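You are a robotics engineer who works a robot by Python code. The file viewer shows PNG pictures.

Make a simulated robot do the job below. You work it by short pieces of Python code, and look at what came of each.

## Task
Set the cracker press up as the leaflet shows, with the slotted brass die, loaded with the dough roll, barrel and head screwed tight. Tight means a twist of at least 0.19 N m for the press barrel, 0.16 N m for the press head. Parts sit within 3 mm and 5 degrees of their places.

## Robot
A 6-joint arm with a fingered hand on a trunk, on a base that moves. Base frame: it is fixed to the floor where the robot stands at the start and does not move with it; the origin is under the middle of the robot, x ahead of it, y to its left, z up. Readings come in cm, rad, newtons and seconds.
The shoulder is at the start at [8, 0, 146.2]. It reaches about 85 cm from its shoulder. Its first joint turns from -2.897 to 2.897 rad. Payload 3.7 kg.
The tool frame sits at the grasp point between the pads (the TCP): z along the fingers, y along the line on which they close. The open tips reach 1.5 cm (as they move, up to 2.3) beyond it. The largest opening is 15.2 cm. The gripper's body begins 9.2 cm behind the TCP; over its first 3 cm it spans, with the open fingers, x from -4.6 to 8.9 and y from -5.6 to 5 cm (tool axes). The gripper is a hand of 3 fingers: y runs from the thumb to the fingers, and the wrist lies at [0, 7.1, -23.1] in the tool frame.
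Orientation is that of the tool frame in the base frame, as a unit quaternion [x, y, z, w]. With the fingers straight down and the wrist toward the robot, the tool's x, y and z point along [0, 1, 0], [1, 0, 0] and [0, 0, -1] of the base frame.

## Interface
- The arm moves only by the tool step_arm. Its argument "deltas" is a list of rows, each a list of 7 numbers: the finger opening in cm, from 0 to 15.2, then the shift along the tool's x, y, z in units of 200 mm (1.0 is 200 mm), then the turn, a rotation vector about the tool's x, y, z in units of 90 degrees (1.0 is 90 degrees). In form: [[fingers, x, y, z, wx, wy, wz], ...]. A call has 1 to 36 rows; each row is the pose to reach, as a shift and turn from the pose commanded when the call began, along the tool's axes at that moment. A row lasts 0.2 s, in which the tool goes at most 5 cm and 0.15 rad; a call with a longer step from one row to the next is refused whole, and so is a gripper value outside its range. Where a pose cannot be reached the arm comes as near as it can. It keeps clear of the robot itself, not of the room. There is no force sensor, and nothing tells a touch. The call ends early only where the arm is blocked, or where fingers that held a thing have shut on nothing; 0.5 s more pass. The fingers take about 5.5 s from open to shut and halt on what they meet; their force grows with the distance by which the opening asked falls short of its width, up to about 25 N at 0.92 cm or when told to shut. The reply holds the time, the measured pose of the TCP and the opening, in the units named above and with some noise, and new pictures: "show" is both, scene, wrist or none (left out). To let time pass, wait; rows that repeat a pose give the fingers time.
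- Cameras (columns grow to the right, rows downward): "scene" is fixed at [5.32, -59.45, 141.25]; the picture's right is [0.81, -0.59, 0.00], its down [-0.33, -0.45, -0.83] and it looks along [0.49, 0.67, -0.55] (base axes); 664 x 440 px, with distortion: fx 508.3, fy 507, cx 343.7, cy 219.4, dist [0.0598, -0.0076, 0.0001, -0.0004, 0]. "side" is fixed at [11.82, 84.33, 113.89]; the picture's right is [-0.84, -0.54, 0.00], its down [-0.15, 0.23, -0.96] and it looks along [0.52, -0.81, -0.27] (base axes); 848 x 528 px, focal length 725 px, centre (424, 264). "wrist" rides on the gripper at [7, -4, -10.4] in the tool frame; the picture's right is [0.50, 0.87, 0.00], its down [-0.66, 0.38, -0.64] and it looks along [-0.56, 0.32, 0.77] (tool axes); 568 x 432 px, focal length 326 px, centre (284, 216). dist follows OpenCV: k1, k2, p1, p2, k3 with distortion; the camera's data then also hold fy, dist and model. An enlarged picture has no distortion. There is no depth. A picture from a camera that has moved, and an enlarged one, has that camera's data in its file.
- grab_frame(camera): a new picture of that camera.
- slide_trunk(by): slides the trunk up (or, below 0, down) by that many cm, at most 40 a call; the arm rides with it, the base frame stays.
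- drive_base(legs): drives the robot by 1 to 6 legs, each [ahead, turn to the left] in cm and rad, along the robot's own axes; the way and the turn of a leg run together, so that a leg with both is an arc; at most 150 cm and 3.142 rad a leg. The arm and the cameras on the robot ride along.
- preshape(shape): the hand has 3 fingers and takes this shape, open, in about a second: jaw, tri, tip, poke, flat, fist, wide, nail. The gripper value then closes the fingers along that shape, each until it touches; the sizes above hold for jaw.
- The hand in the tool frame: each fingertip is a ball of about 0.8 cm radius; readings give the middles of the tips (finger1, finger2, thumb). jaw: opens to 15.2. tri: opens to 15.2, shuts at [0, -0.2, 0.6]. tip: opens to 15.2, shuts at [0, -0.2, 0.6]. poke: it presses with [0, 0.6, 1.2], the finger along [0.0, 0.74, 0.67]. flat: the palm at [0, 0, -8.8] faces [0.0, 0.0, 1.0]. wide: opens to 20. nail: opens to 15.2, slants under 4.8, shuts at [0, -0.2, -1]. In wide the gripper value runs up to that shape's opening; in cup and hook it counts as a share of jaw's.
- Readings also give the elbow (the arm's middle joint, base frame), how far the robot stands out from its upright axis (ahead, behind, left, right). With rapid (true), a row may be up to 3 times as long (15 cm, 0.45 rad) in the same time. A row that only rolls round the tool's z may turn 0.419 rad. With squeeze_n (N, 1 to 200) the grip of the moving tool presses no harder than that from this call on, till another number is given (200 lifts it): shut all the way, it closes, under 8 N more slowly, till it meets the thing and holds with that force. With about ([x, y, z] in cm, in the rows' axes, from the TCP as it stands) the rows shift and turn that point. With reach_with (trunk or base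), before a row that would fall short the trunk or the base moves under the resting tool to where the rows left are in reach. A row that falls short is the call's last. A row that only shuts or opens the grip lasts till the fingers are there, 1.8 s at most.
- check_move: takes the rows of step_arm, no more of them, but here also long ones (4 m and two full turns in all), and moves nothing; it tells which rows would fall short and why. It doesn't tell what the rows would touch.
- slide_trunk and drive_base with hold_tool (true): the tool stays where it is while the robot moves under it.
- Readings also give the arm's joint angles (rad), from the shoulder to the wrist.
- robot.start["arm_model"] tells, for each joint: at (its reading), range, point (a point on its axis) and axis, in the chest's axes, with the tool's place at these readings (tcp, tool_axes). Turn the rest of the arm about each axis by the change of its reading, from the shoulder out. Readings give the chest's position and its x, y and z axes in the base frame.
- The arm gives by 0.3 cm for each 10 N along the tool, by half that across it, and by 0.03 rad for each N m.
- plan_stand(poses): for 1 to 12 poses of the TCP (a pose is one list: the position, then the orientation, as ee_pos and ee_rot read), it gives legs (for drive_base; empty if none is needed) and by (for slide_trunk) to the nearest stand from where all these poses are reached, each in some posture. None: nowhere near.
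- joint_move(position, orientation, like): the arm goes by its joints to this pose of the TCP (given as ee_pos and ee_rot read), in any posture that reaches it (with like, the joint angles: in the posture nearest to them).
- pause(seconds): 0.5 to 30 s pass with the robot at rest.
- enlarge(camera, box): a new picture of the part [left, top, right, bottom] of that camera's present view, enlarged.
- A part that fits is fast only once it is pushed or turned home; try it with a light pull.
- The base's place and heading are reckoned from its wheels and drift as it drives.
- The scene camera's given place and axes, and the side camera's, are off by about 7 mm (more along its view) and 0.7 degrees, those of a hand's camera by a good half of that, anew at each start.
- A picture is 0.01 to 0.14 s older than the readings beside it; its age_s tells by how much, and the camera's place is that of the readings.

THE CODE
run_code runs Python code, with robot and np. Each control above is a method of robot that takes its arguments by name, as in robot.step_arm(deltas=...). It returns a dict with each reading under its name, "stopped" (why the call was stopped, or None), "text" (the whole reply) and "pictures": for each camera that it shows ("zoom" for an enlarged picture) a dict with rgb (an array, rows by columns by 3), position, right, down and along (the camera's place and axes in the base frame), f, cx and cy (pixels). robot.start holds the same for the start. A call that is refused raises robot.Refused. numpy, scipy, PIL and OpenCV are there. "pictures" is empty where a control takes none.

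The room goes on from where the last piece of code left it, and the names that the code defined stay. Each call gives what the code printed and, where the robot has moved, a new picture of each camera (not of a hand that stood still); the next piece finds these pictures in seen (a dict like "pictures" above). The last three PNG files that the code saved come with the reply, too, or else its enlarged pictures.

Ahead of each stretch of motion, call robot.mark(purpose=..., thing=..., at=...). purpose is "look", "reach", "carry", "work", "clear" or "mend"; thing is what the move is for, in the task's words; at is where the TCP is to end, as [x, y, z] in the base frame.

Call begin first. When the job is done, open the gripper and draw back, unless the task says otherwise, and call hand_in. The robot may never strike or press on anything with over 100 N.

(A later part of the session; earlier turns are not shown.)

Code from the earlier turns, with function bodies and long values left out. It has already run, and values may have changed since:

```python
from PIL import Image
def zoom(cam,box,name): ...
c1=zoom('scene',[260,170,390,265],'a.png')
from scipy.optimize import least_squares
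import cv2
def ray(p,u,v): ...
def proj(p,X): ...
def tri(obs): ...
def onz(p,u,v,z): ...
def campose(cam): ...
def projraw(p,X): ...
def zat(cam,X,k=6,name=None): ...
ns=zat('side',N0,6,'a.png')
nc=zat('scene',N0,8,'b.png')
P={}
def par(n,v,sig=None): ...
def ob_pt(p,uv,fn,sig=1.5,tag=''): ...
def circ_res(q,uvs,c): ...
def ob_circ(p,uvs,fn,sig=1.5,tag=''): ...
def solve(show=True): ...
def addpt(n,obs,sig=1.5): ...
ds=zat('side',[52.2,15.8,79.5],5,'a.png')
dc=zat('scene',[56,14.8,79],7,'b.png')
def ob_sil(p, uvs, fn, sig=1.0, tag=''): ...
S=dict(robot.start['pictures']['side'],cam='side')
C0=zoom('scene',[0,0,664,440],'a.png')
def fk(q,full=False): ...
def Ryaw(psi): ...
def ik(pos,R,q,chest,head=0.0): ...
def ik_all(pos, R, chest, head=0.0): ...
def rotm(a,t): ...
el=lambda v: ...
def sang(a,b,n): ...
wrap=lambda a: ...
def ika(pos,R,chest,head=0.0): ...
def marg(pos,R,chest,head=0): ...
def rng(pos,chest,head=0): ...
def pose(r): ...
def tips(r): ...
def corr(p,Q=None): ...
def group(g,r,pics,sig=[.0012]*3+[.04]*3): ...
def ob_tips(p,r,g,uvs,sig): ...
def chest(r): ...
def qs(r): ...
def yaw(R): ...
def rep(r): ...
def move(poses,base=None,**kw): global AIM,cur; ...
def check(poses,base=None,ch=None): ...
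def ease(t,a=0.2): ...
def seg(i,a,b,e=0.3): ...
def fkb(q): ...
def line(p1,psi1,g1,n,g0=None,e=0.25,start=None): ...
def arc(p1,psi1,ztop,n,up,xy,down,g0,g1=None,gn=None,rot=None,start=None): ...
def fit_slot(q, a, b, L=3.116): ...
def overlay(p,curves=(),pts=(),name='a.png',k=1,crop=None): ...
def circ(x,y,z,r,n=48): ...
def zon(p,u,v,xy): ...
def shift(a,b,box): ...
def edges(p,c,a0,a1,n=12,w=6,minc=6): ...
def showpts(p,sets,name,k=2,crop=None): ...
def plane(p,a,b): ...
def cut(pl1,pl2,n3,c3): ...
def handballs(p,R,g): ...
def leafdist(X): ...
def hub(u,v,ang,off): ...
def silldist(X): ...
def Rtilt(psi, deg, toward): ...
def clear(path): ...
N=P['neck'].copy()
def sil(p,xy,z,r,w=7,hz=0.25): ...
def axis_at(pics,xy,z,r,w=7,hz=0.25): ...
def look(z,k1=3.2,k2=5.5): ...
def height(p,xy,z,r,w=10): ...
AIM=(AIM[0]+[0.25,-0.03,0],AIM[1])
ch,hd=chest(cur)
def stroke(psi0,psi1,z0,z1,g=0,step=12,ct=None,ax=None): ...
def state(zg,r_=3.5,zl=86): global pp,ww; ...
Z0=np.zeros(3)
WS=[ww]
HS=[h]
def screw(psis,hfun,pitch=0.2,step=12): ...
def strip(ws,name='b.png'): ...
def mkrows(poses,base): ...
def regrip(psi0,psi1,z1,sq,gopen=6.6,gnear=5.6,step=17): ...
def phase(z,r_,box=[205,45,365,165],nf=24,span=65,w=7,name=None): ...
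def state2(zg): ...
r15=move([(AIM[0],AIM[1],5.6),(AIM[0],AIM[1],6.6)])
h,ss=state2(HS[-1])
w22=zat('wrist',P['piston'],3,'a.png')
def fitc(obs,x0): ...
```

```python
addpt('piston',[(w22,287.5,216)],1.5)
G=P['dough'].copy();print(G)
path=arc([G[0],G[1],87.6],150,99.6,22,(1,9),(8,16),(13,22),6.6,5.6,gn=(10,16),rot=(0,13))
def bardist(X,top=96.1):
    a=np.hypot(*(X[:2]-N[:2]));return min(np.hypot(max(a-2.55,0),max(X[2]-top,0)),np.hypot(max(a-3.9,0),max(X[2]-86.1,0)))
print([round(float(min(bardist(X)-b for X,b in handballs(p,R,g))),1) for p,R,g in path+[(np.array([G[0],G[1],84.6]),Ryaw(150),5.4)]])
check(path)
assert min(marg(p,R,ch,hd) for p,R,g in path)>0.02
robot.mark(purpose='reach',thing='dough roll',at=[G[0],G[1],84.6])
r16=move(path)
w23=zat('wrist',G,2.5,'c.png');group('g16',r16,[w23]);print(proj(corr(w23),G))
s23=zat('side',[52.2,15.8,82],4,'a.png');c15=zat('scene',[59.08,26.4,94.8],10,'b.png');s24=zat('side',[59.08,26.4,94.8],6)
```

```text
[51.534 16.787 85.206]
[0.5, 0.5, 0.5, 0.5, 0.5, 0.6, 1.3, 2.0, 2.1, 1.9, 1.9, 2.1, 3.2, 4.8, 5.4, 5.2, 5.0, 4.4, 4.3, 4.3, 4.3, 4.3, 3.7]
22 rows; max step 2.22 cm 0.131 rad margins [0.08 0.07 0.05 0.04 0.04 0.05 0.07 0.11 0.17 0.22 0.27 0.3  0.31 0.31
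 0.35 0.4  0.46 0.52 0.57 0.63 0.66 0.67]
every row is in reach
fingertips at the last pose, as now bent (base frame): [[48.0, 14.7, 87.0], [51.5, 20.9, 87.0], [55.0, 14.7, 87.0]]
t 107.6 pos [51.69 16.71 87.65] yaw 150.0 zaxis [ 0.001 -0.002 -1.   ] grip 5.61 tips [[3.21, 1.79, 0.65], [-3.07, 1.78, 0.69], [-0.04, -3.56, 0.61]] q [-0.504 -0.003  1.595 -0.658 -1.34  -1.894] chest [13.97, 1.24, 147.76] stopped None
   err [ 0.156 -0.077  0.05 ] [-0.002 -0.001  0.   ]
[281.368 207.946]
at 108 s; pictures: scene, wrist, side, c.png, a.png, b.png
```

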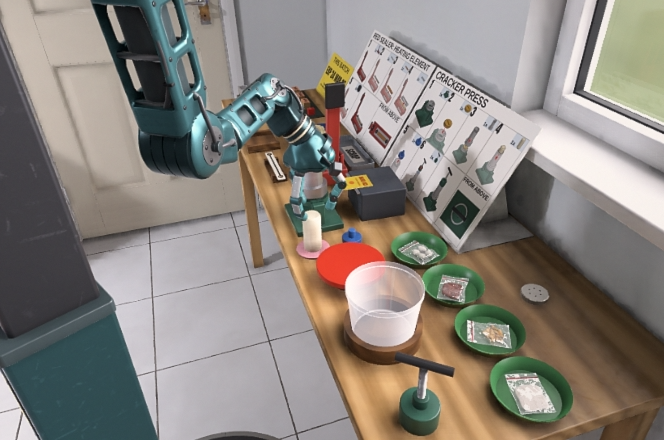

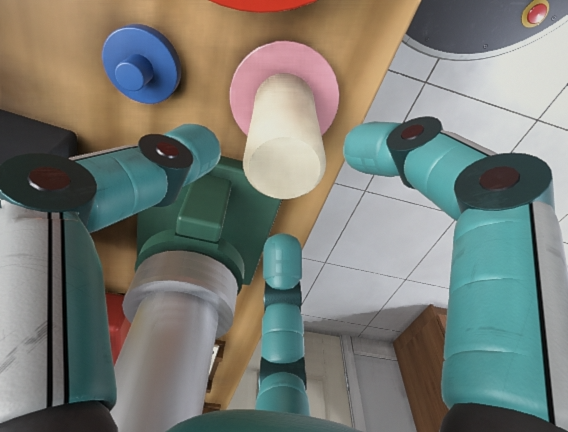

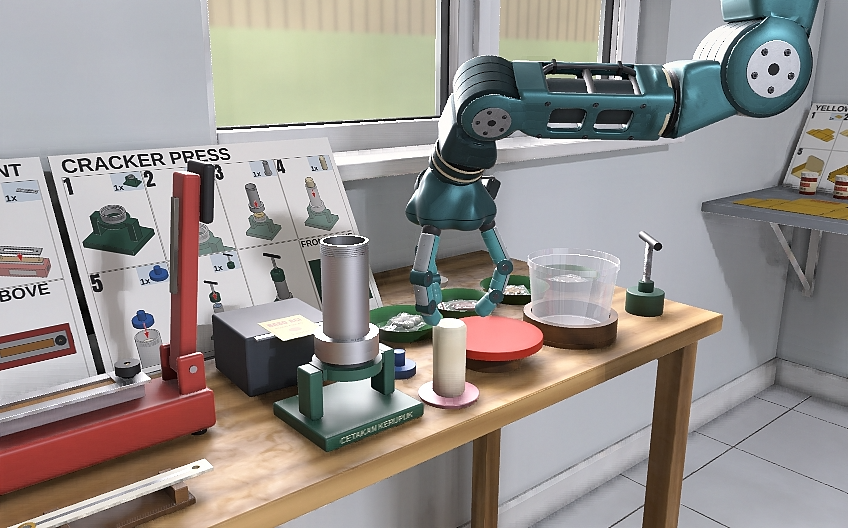

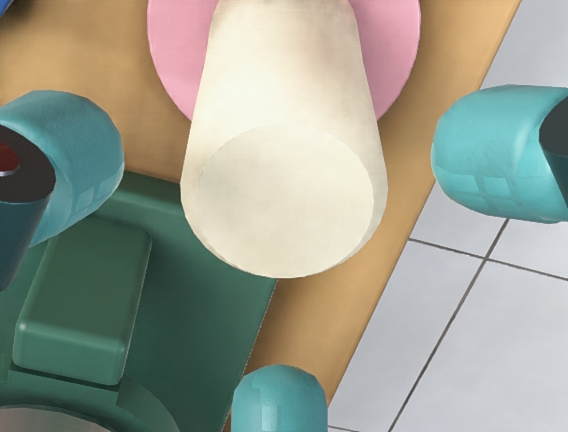

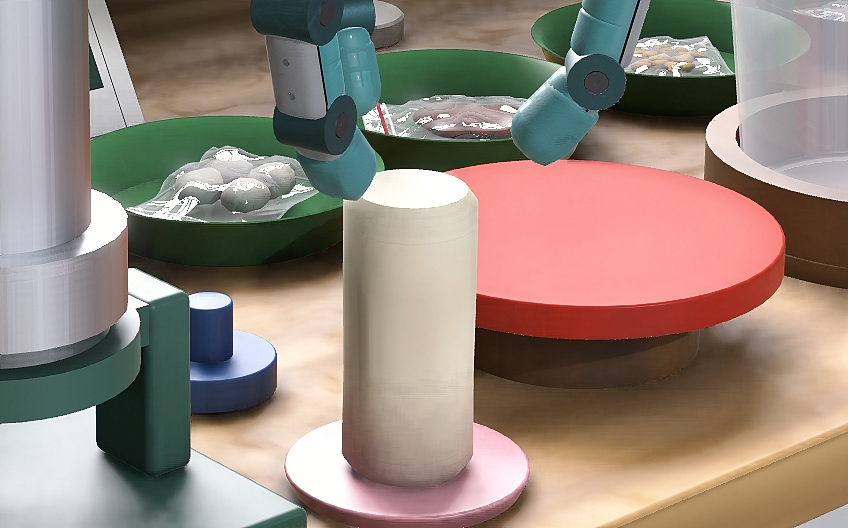

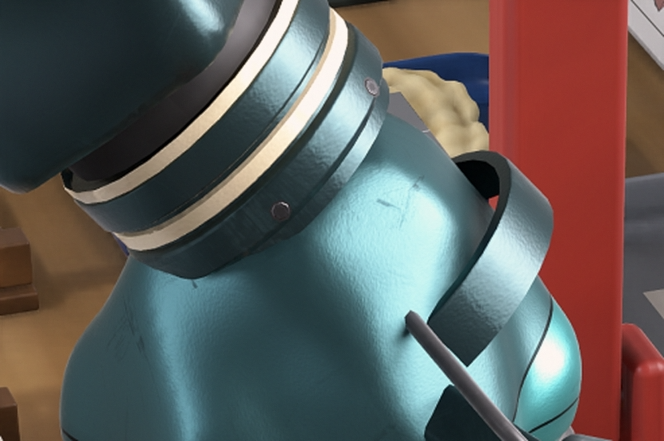

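```python
par('dough_t',[1.65])
ob_circ(w23,[(198,200),(286,124),(373,200),(286,277)],lambda Q:[*Q['dough'],Q['dough_t'][0]],1.5,tag='dough w23')
w24=zat('wrist',P['piston'],3,'b.png');w24['grp']='g16'
SD=solve(False);G=P['dough'].copy();print(G,P['neck'],N,P['piston'],proj(corr(w24),P['piston']))
N=P['neck'].copy()
p=np.array([G[0]-0.1,G[1]+0.04,84.5])
path=line(p,150,4.8,5,g0=5.6)
r=move(path+[(p,AIM[1],0),(p,AIM[1],0)],squeeze_n=5)
w25=zoom('wrist',[170,60,398,260],'c.png');w25['cam']='wrist'
if 3.2<r['grip_width']<4.3:
    robot.mark(purpose='carry',thing='dough roll',at=[N[0],N[1],97.7])
    path=arc([N[0]-0.05,N[1],105.2],165,106.0,25,(0,17),(14,25),(21,25),0,rot=(3,20))
    for a,R,g in path: print(a,round(np.hypot(*(a[:2]-N[:2]))-4.5,1),round(a[2]-8.0-96.1,1))
    check(path)
```

```text
[51.527 16.786 85.189] [58.386 27.15  85.009] [58.382 27.145 85.02 ] [60.244 14.419 78.986] [287.345 212.484]
t 110.2 pos [51.45 16.74 84.43] yaw 149.8 zaxis [ 0.001 -0.002 -1.   ] grip 3.23 tips [[2.14, 1.18, 0.68], [-2.3, 1.25, 0.67], [0.01, -2.63, 0.65]] q [-0.511  0.007  1.464 -0.681 -1.25  -1.808] chest [13.98, 1.24, 147.76] stopped None
   err [ 0.023 -0.086 -0.07 ] [-0.002 -0.001 -0.003]
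[51.427 16.826 84.677] 8.0 -19.4
[51.427 16.826 85.209] 8.0 -18.9
[51.427 16.826 86.094] 8.0 -18.0
[51.427 16.826 87.334] 8.0 -16.8
[51.427 16.826 88.928] 8.0 -15.2
[51.427 16.826 90.733] 8.0 -13.4
[51.427 16.826 92.54 ] 8.0 -11.6
[51.427 16.826 94.347] 8.0 -9.8
[51.427 16.826 96.153] 8.0 -7.9
[51.427 16.826 97.96 ] 8.0 -6.1
[51.427 16.826 99.767] 8.0 -4.3
[ 51.427  16.826 101.572] 8.0 -2.5
[ 51.427  16.826 103.166] 8.0 -0.9
[ 51.427  16.826 104.406] 8.0 0.3
[ 51.563  17.029 105.291] 7.7 1.2
[ 51.97   17.638 105.823] 7.0 1.7
[ 52.65   18.654 106.   ] 5.8 1.9
[ 53.535  19.977 106.   ] 4.2 1.9
[ 54.433  21.317 106.   ] 2.5 1.9
[ 55.33   22.658 106.   ] 0.9 1.9
[ 56.227  23.999 106.   ] -0.7 1.9
[ 57.113  25.322 105.881] -2.3 1.8
[ 57.792  26.337 105.6  ] -3.5 1.5
[ 58.2    26.947 105.319] -4.2 1.2
[ 58.336  27.15  105.2  ] -4.5 1.1
25 rows; max step 1.81 cm 0.019 rad margins [0.76 0.74 0.71 0.68 0.63 0.59 0.55 0.5  0.46 0.41 0.36 0.32 0.27 0.24
 0.22 0.21 0.22 0.23 0.24 0.25 0.26 0.28 0.3  0.32 0.33]
every row is in reach
fingertips at the last pose, as now bent (base frame): [[56.6, 25.4, 104.5], [57.7, 29.7, 104.5], [60.8, 26.5, 104.5]]
at 110 s; pictures: scene, wrist, side, b.png, c.png
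```

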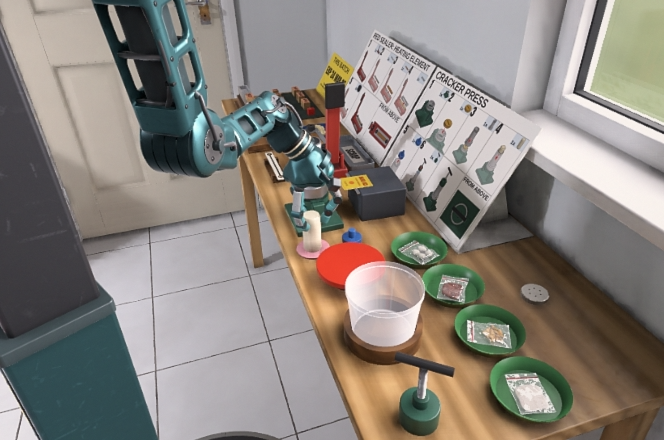

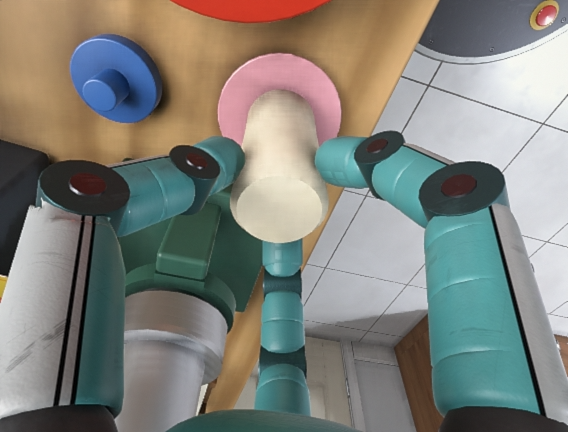

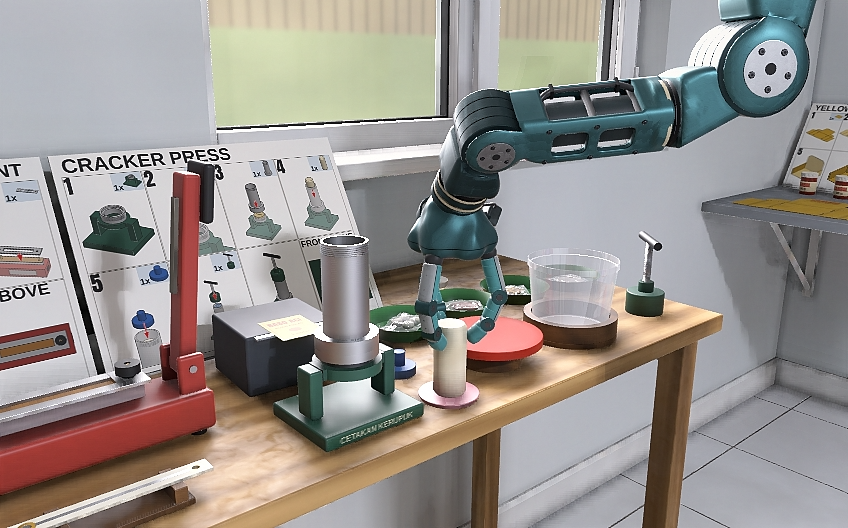

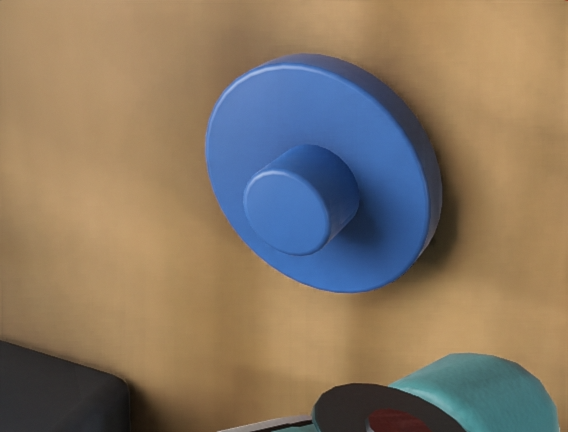

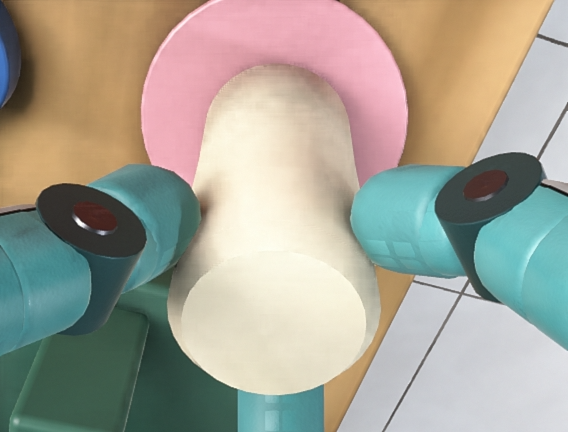

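```python
addpt('piston',[(w24,287,212.5)],1.5)
r17=move(path)
w26=zoom('wrist',[170,60,398,260],'c.png');w26['cam']='wrist';print(shift(w25,w26,(165,240,385,400)))
pp=look(98.5,4,7)
for z,r_ in ((94,2.51),(98.2,1.93),(99.5,1.93),(101,1.93),(102.5,1.93)): axis_at(pp,N,z,r_,10)
```

```text
t 115.7 pos [ 58.24  27.23 105.12] yaw 165.0 zaxis [ 0.001 -0.002 -1.   ] grip 3.36 tips [[2.16, 1.22, 0.61], [-2.34, 1.27, 0.57], [0.02, -2.6, 0.58]] q [-0.588  0.375  1.759 -0.578 -1.684 -2.346] chest [14.0, 1.26, 147.76] stopped None
   err [-0.096  0.08  -0.08 ] [-0.002 -0.001  0.001]
[ 0.138 -0.33   0.86 ]
z 94 off [ 0.004 -0.005] lateral [-0.0, 0.006] r [2.53, 2.53] [[85, 56], [29, 91]]
z 98.2 off [-0.027  0.091] lateral [-0.036, -0.07] r [1.95, 1.94] [[46, 27], [19, 109]]
z 99.5 off [-0.023  0.09 ] lateral [-0.039, -0.067] r [1.93, 1.92] [[34, 53], [105, 77]]
z 101 off [-0.027  0.077] lateral [-0.028, -0.063] r [1.92, 1.92] [[29, 63], [138, 130]]
z 102.5 off [-0.015  0.084] lateral [-0.041, -0.057] r [1.94, 1.94] [[64, 90], [149, 159]]
at 116 s; pictures: scene, wrist, side, c.png, a.png, b.png
```

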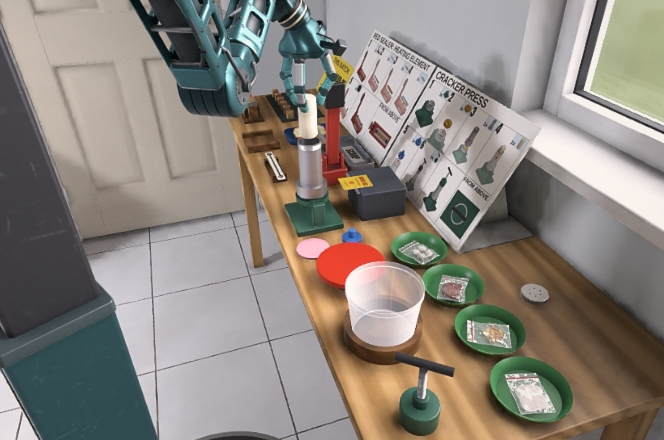

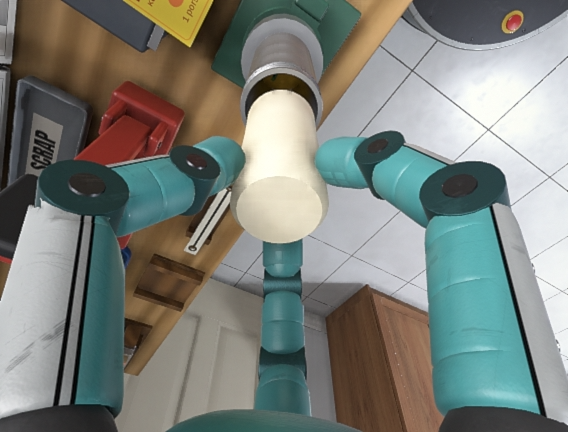

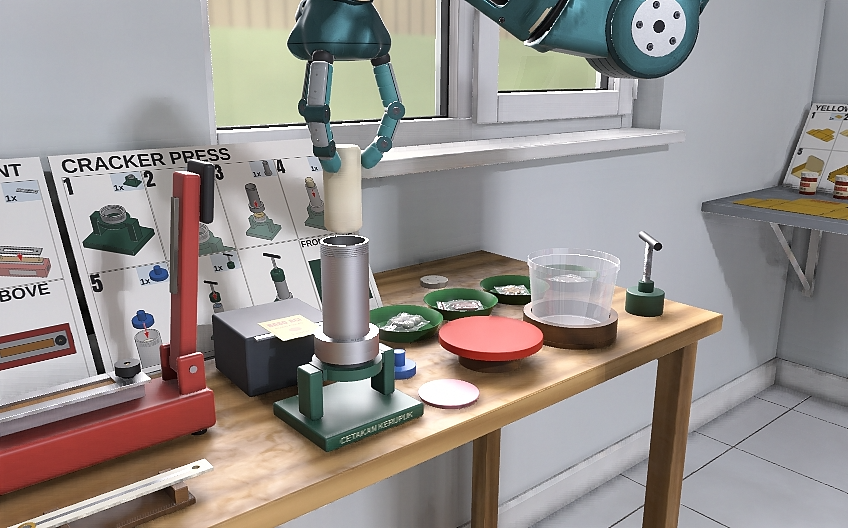

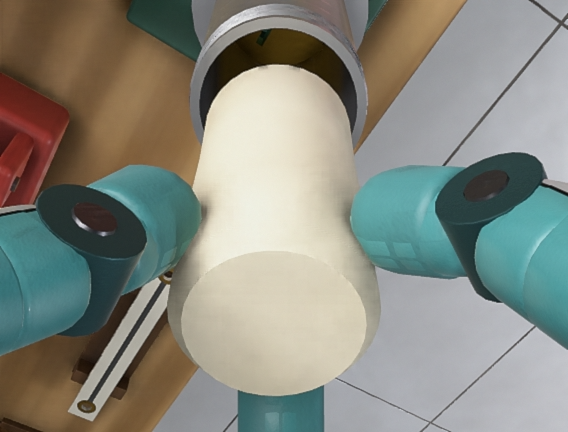

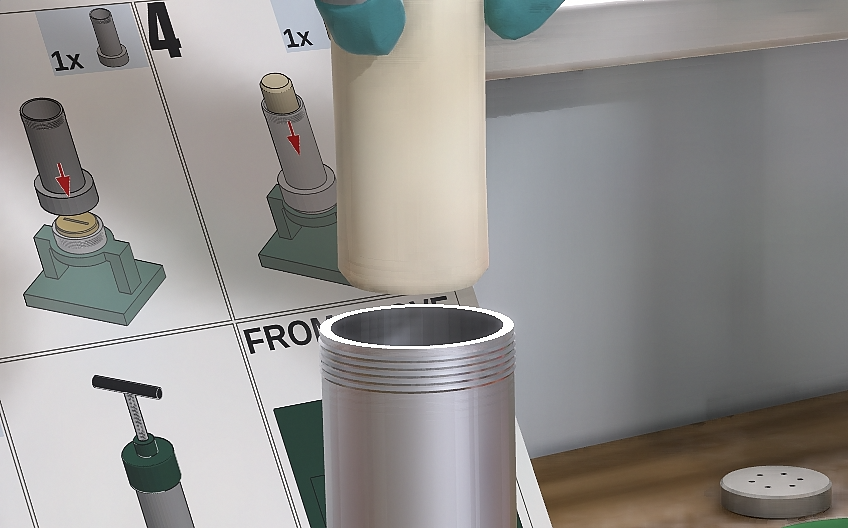

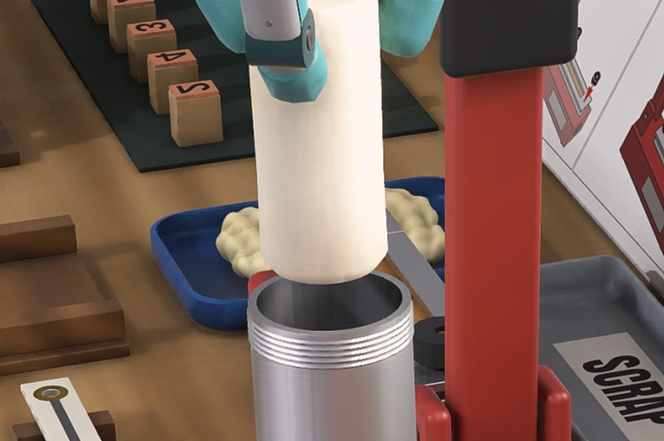

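```python
print([height(p,N,96.12,2.25,6) for p in pp])
p=np.array([AIM[0][0]+0.03,AIM[0][1]-0.07,97.7])
r=move(line(p,165,0,9))
if not r['stopped'] and abs(r['ee_pos'][2]-97.7)<0.2:
    robot.mark(purpose='clear',thing='dough roll',at=list(p+[0,0,2]))
    r18=move([(p,AIM[1],4.3),(p,AIM[1],4.7),(p+[0,0,0.7],AIM[1],4.7),(p+[0,0,2],AIM[1],4.7)])
    pp=look(96,6,10);w27=zoom('wrist',[170,60,398,260],'c.png');w27['cam']='wrist'
```

```text
[(96.128, 14), (96.117, 14)]
t 118.0 pos [58.44 27.02 97.78] yaw 165.1 zaxis [ 0.001 -0.002 -1.   ] grip 3.36 tips [[2.16, 1.22, 0.61], [-2.34, 1.27, 0.57], [0.02, -2.6, 0.58]] q [-0.583  0.309  1.566 -0.574 -1.464 -2.21 ] chest [13.97, 1.23, 147.76] stopped None
   err [ 0.074 -0.06   0.08 ] [-0.002 -0.001  0.002]
t 120.1 pos [58.34 27.09 99.67] yaw 165.0 zaxis [ 0.004 -0.002 -1.   ] grip 4.46 tips [[2.83, 1.59, 0.65], [-2.67, 1.57, 0.56], [-0.02, -3.11, 0.66]] q [-0.586  0.319  1.625 -0.572 -1.524 -2.246] chest [13.97, 1.24, 147.76] stopped None
   err [-0.026  0.01  -0.03 ] [-0.002 -0.004  0.001]
at 120 s; pictures: scene, wrist, side, a.png, b.png, c.png
```

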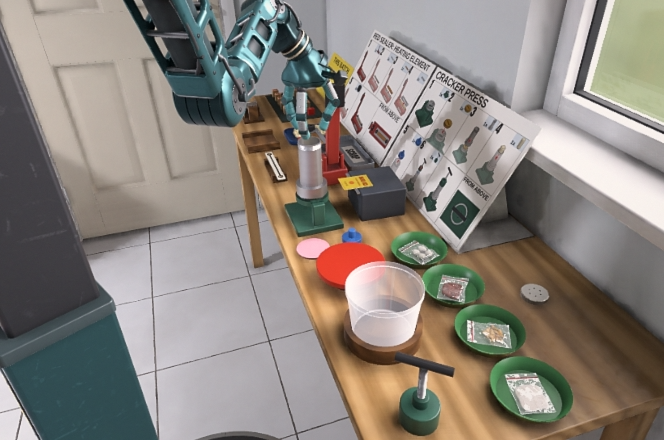

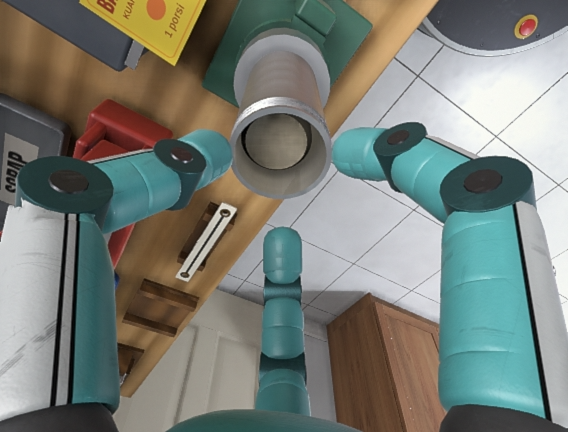

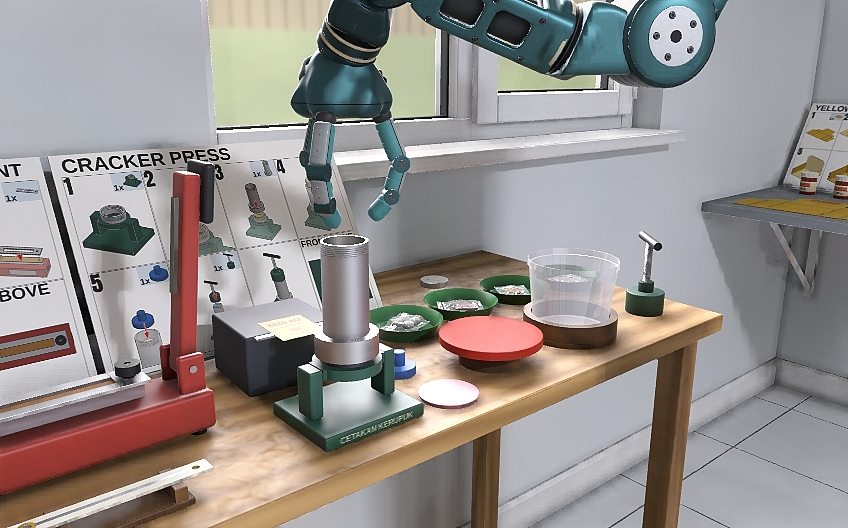

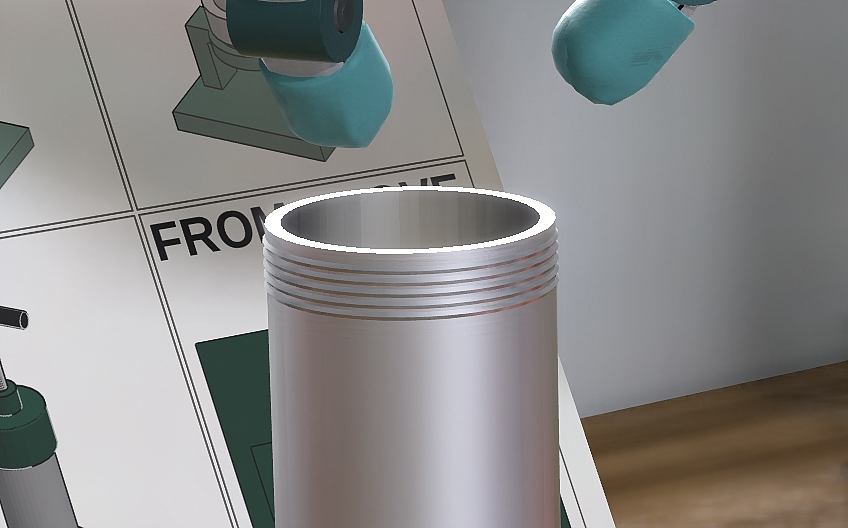

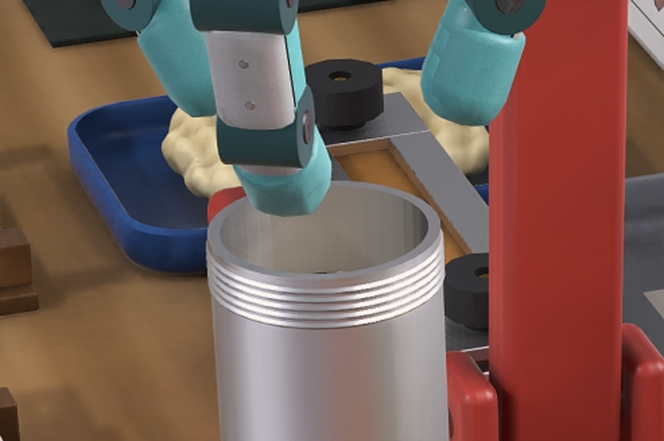

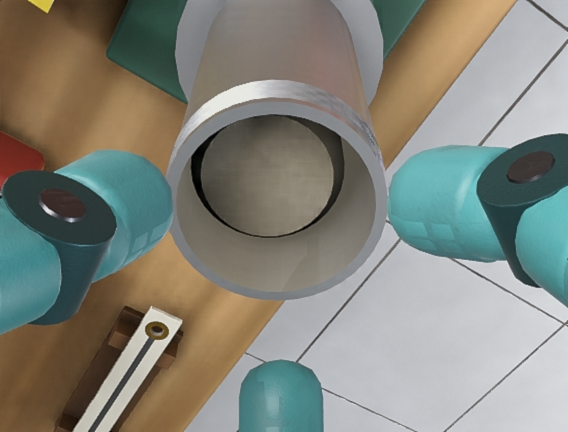

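```python
w28=zoom('wrist',[215,98,349,200],'a.png');w28['cam']='wrist'
im=w28['rgb'].astype(float);Image.fromarray(cv2.resize((255*(im/255)**0.6).astype(np.uint8),None,fx=2,fy=2,interpolation=cv2.INTER_CUBIC)).save('a.png')
q=corr(w28)
e=edges(w28,[N[0],N[1],96.12,2.245],0,350,36,12)
s=least_squares(lambda x:circ_res(q,e,[x[0],x[1],96.12,x[2]]),[N[0],N[1],2.24],loss='cauchy');print('rim',s.x,s.x[:2]-N[:2]);RIM=s.x
print('plate top',fitc([(ds,[(251,422),(558,414),(400,484),(300,466),(510,460)]),(dc,[(97,352),(200,416),(120,392),(310,308),(125,308)])],[51.5,16.8,76.7,3.5]),P['dough_t'],P['zt'])
print(fitc([(w27,[(203,172),(334,175),(268,235),(270,115),(222,217),(315,217)])],[58.5,27,94,1.65]))
c16=zat('scene',[59.08,26.4,94.3],16,'b.png')
```

```text
rim [58.404 27.253  2.249] [0.018 0.103]
plate top (array([51.559, 16.851, 76.64 ,  3.602]), np.float64(5.118578107314304)) [1.619] [76.031]
(array([ 42.928, 100.615, -54.08 ,  16.64 ]), np.float64(0.3958101912674207))
at 120 s; pictures: a.png, b.png
```

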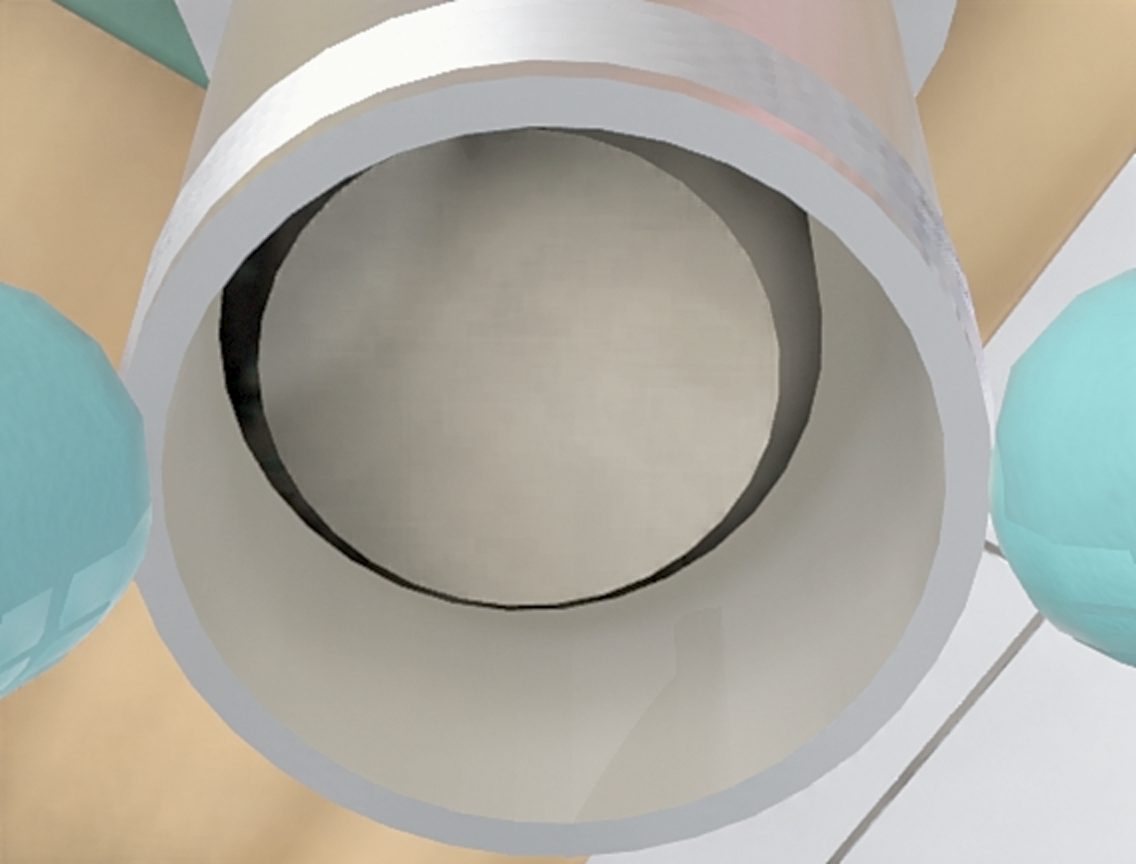

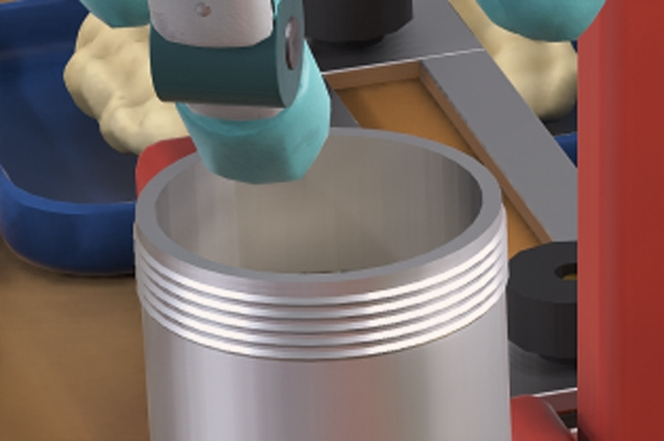

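```python
u=np.array([(260,355),(779,360),(520,604),(300,495),(720,522),(680,178),(310,220),(600,139)])/2
for z in (94.05,94.17,94.3):
    s=least_squares(lambda x:circ_res(q,u,[x[0],x[1],z,x[2]]),[N[0],N[1],1.62]);print(z,s.x,s.x[:2]-RIM[:2],np.abs(s.fun).max(),'scene res',circ_res(corr(c16),np.array([[323,271.5]]),[*(s.x[:2]-RIM[:2]+N[:2]),z,s.x[2]]))
u2=np.array([(220,325),(822,335),(245,455),(790,465),(520,609)])/2
s=least_squares(lambda x:circ_res(q,u2,[x[0],x[1],93.67,x[2]]),[N[0],N[1],1.93]);print(s.x,s.x[:2]-RIM[:2],s.fun)
```

```text
94.05 [58.573 27.554  1.668] [0.169 0.302] 0.8835330484541855 scene res [-8.018]
94.17 [58.585 27.495  1.655] [0.181 0.242] 0.8835331136080853 scene res [-1.92]
94.3 [58.599 27.431  1.642] [0.195 0.178] 0.8835331186969874 scene res [4.665]
[58.578 27.55   1.964] [0.174 0.297] [ 1.343  0.153 -2.148 -0.744  1.453]
at 120 s; pictures: none, as the robot has not moved
```

```python
def dough_off(p,guess,zd=94.2,arcs=((0,350),),rarcs=((0,350),),w=10,name='b.png'):
    q=corr(p)
    e=np.vstack([edges(p,[N[0],N[1],96.12,2.245],a,b,int((b-a)/6)+2,14).reshape(-1,2) for a,b in rarcs])
    s=least_squares(lambda x:circ_res(q,e,[x[0],x[1],96.12,2.248]),N[:2],loss='cauchy');rim=s.x;n1=(np.abs(s.fun)<1.5).sum()
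    c=rim+guess
    e2=np.vstack([edges(p,[c[0],c[1],zd,1.65],a,b,int((b-a)/6)+2,w,3).reshape(-1,2) for a,b in arcs])
    s=least_squares(lambda x:circ_res(q,e2,[x[0],x[1],zd,1.65]),c,loss='cauchy');n2=(np.abs(s.fun)<1.5).sum()
    p2=dict(p,rgb=(255*(p['rgb']/255.)**0.6).astype(np.uint8))
    showpts(p2,[proj(q,circ(*rim,96.12,2.248,36)),proj(q,circ(*s.x,zd,1.65,36))],name,2)
    print('rim',rim-N[:2],n1,'dough off',s.x-rim,round(float(np.linalg.norm(s.x-rim)),3),n2);return s.x-rim
C0_=dough_off(w28,[0.185,0.225],w=3)
o=C0_/np.linalg.norm(C0_);n_=np.array([o[1],-o[0]])
GO=11.5;TH=np.array([0,-(GO/2+0.83),0])
P0=N[:2]+C0_-0.7*n_
def thumb_at(xy,z,psi): R=Ryaw(psi);return (np.r_[xy,z]-R@TH,R,GO)
tgt=thumb_at(P0,96.3,160)
robot.mark(purpose='mend',thing='dough roll',at=list(tgt[0]))
path=arc(tgt[0],160,AIM[0][2],18,(0,1),(0,12),(12,18),4.7,GO,gn=(0,11))
r19=move(path)
w29=zat('wrist',[N[0],N[1],95.2],2.6,'a.png');pp=[zat('side',[59.08,26.4,95.3],6,'b.png'),zat('scene',[59.08,26.4,95.3],10,'c.png')]
print(tips(r19)[2][:2]-N[:2],P0-N[:2])
```

```text
rim [0.018 0.102] 51 dough off [0.184 0.236] 0.299 56
t 124.0 pos [51.84 30.03 96.19] yaw 160.2 zaxis [-0.    -0.003 -1.   ] grip 11.4 tips [[5.71, 3.34, 0.56], [-5.68, 3.38, 0.64], [0.01, -6.6, 0.64]] q [-0.764  0.25   1.595 -0.658 -1.588 -1.984] chest [13.97, 1.23, 147.76] stopped None
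   err [ 0.005 -0.037 -0.11 ] [-0.003  0.     0.004]
[-0.34   0.634] [-0.368  0.666]
at 124 s; pictures: scene, wrist, side, a.png, b.png, c.png
```

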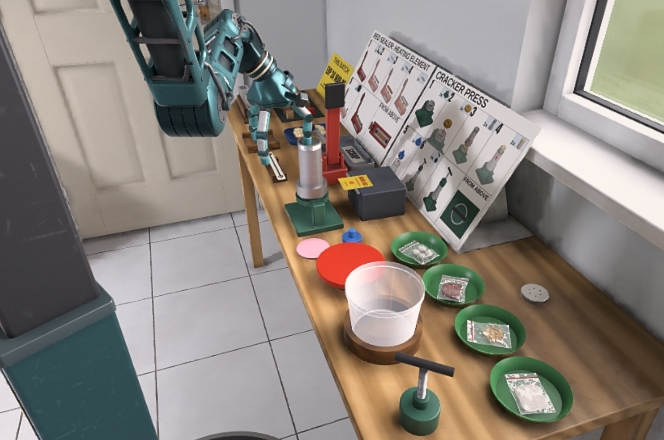

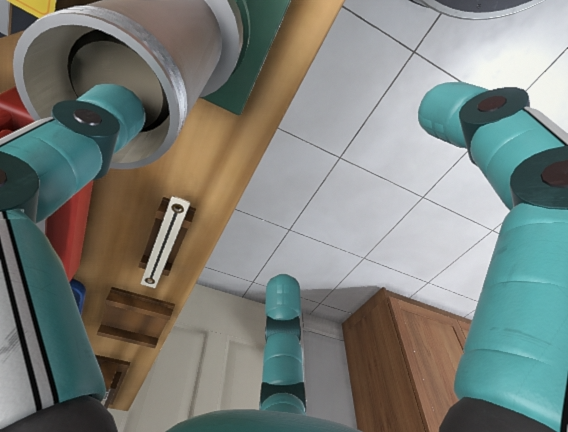

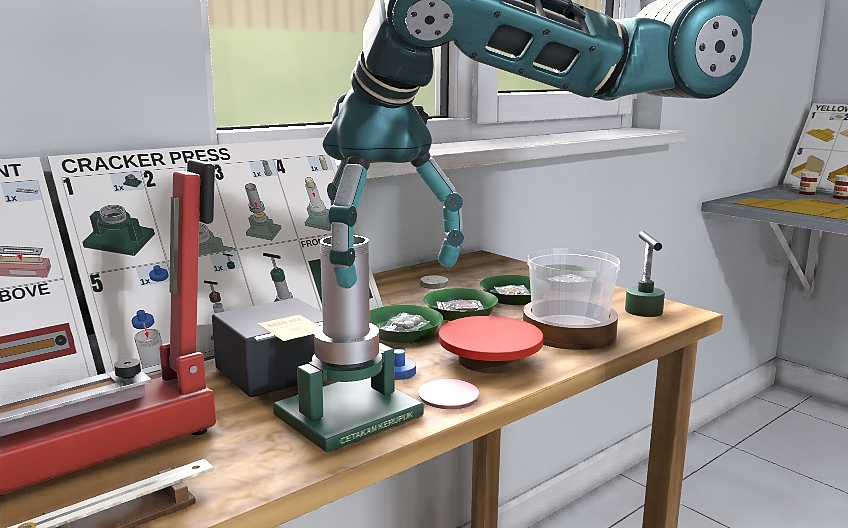

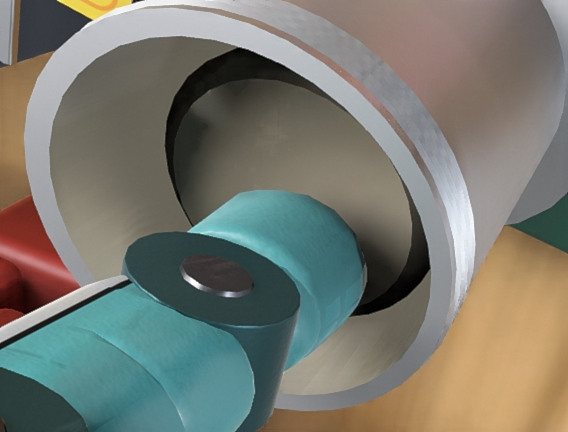

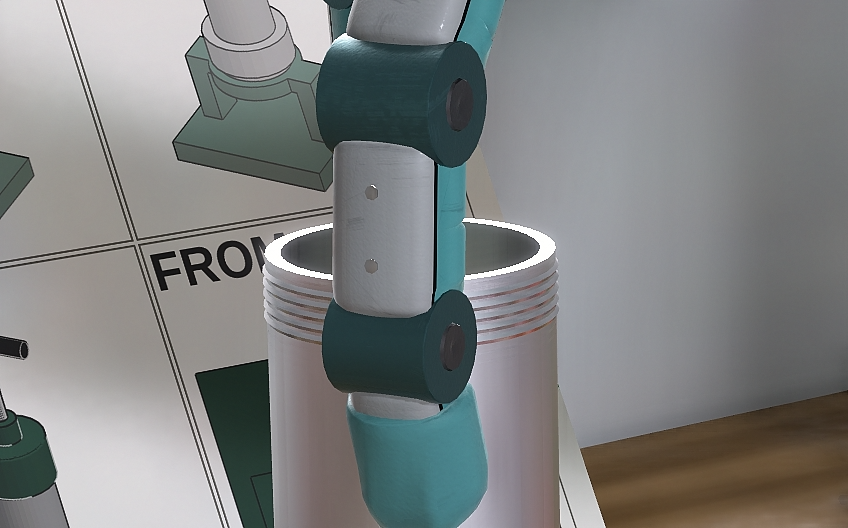

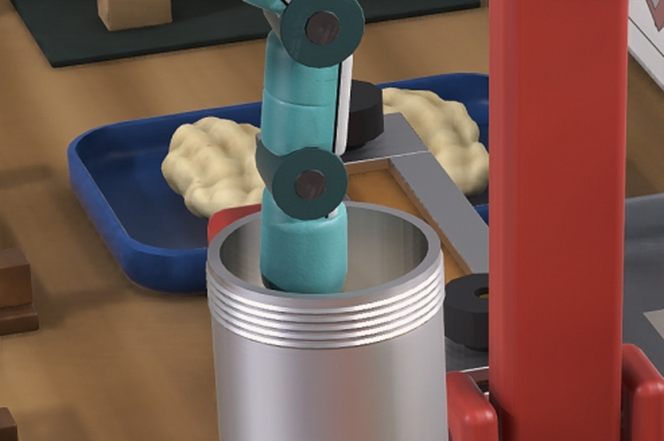

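```python
q=corr(w29)
ang=lambda u,v,z,c:round(float(np.degrees(np.arctan2(*(onz(q,u,v,z)[:2]-c)[::-1]))%360))
print([ang(u,v,94.2,N[:2]+C0_) for u,v in ((185,215),(175,140),(250,80),(310,90),(400,180),(410,240),(375,297))])
print([ang(u,v,96.12,N[:2]) for u,v in ((85,270),(50,150),(170,37),(400,180),(420,330),(300,394))])
C0b=dough_off(w29,C0_,arcs=((150,200),(265,375)),rarcs=((105,385),),w=8)
if np.linalg.norm(C0b)>0.26:
    r=move(line(AIM[0]+[0,0,-0.85],160,GO,4))
    w30=zat('wrist',[N[0],N[1],95.2],2.6,'a.png');C1=dough_off(w30,C0b,arcs=((165,200),(265,365)),rarcs=((110,375),),w=10,name='c.png')
```

```text
[19, 344, 288, 258, 198, 165, 123]
[23, 346, 285, 207, 152, 95]
rim [0.093 0.154] 34 dough off [0.187 0.242] 0.306 22
t 125.2 pos [51.8  29.98 95.57] yaw 160.2 zaxis [ 0.006 -0.005 -1.   ] grip 11.4 tips [[5.71, 3.34, 0.56], [-5.68, 3.38, 0.64], [0.01, -6.6, 0.64]] q [-0.77   0.248  1.571 -0.665 -1.567 -1.963] chest [13.83, 1.1, 147.61] stopped None
   err [-0.035 -0.087  0.12 ] [-0.005 -0.006  0.004]
rim [0.09  0.066] 24 dough off [0.179 0.256] 0.312 13
at 125 s; pictures: scene, wrist, side, b.png, a.png, c.png
```

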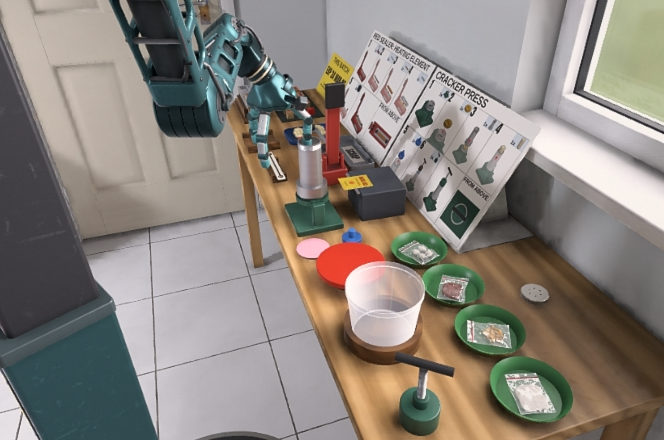

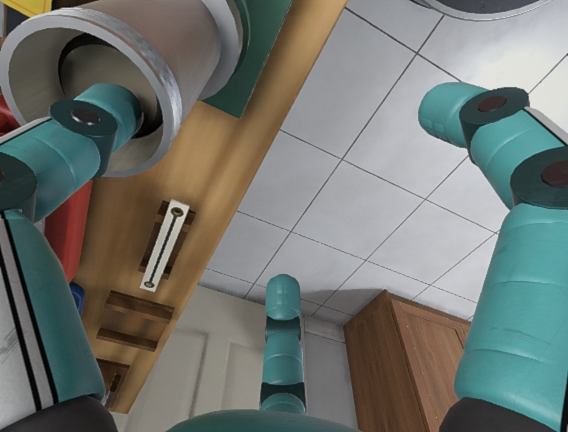

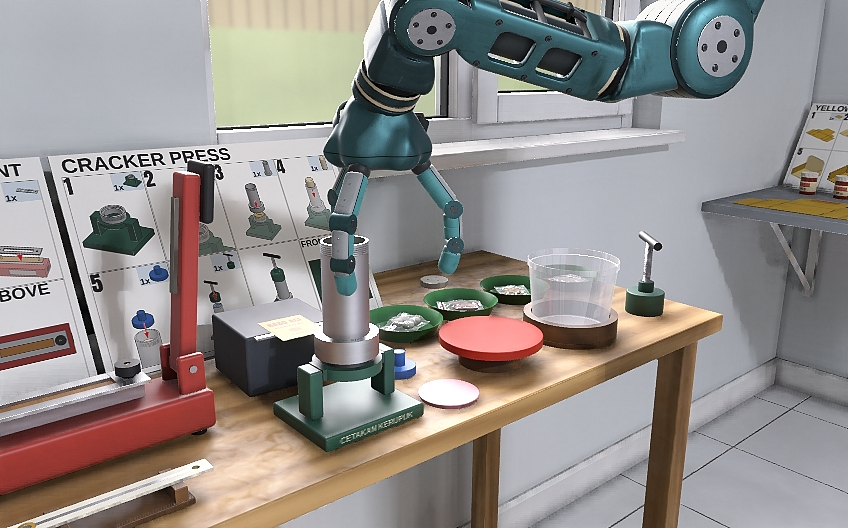

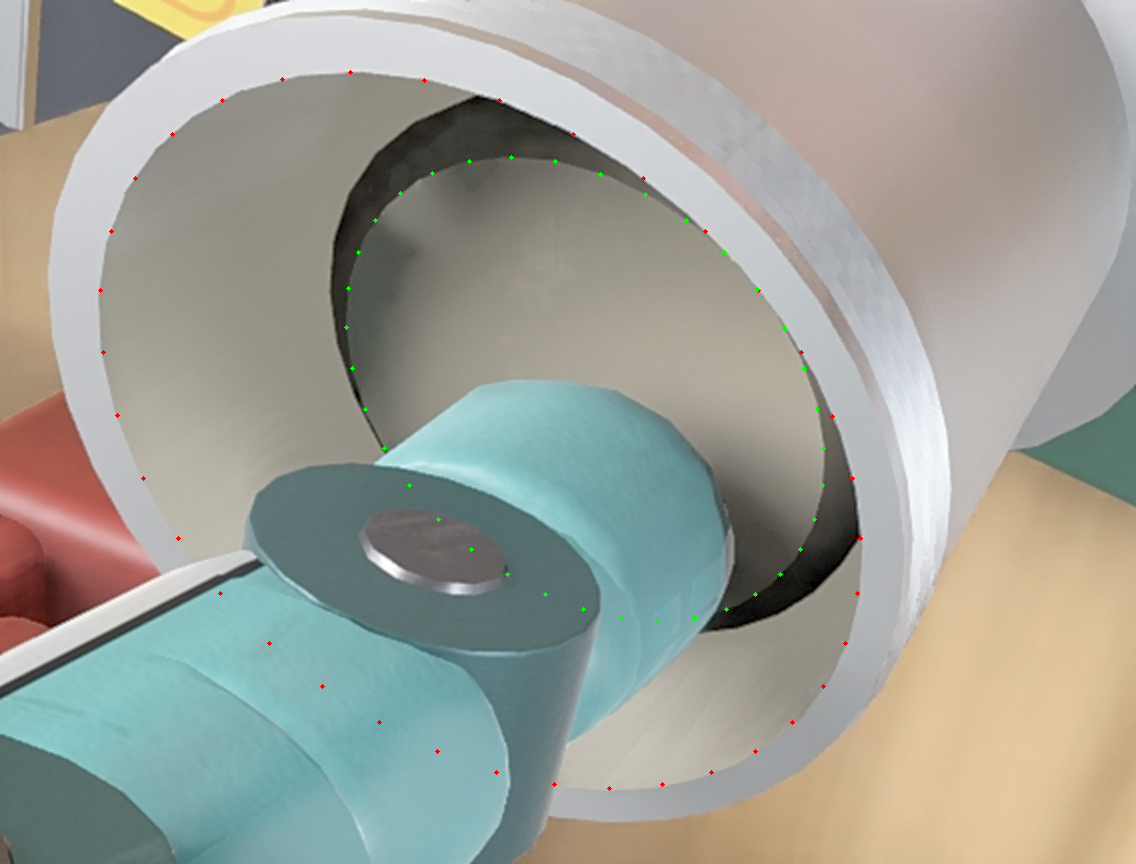

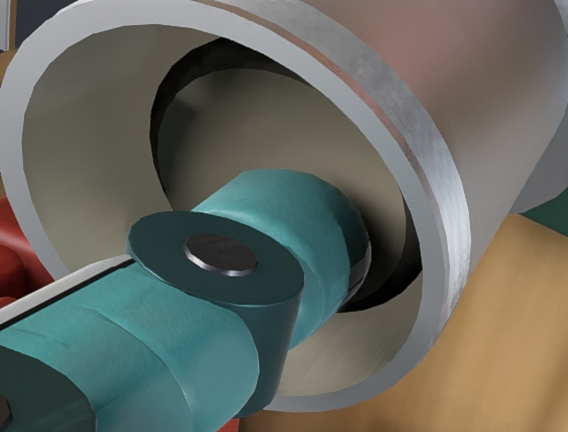

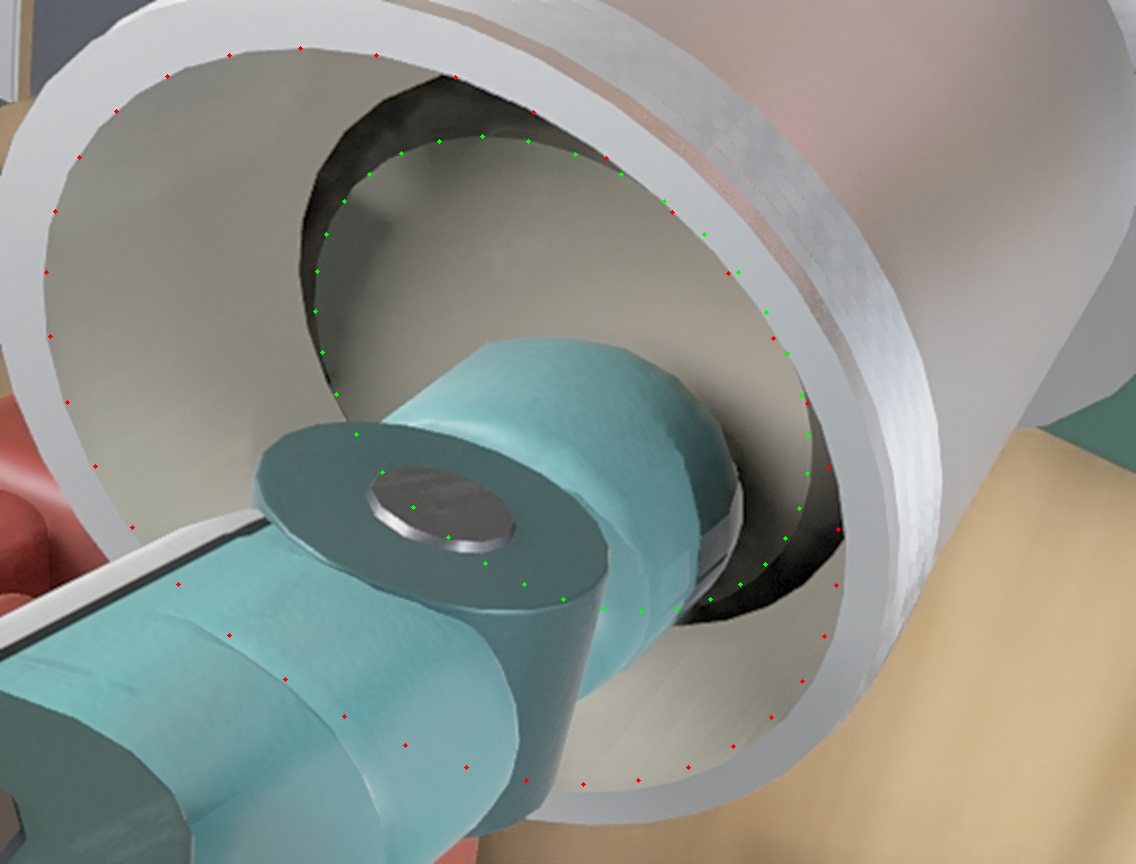

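```python
o=C0b/np.linalg.norm(C0b);n_=np.array([o[1],-o[0]]);zc=AIM[0][2]
Pa=P0-0.25*o+0.28*n_;Pb=Pa-0.14*o
path=[thumb_at(P0+(Pa-P0)*t,zc,160) for t in (0.4,0.8,1)]+[thumb_at(Pa+(Pb-Pa)*t,zc,160+11.5*t) for t in (0.1,0.35,0.6,0.85,1)]
r=move(path)
w31=zat('wrist',[N[0],N[1],95.2],2.6,'a.png');C2=dough_off(w31,0.05*o+0.25*n_,arcs=((175,210),(275,375)),rarcs=((120,385),),w=16,name='c.png');print(C2@o,C2@n_)
```

```text
t 127.3 pos [51.42 28.28 95.67] yaw 171.6 zaxis [ 0.006 -0.    -1.   ] grip 11.59 tips [[5.71, 3.34, 0.56], [-5.68, 3.38, 0.64], [0.02, -6.79, 0.75]] q [-0.73   0.159  1.698 -0.59  -1.461 -2.168] chest [13.86, 1.13, 147.61] stopped None
   err [-0.073 -0.029  0.22 ] [-0.    -0.006  0.001]
rim [0.061 0.013] 44 dough off [ 0.263 -0.216] 0.34 11
-0.009915737149657879 0.3396025590704662
at 127 s; pictures: scene, wrist, side, a.png, c.png
```

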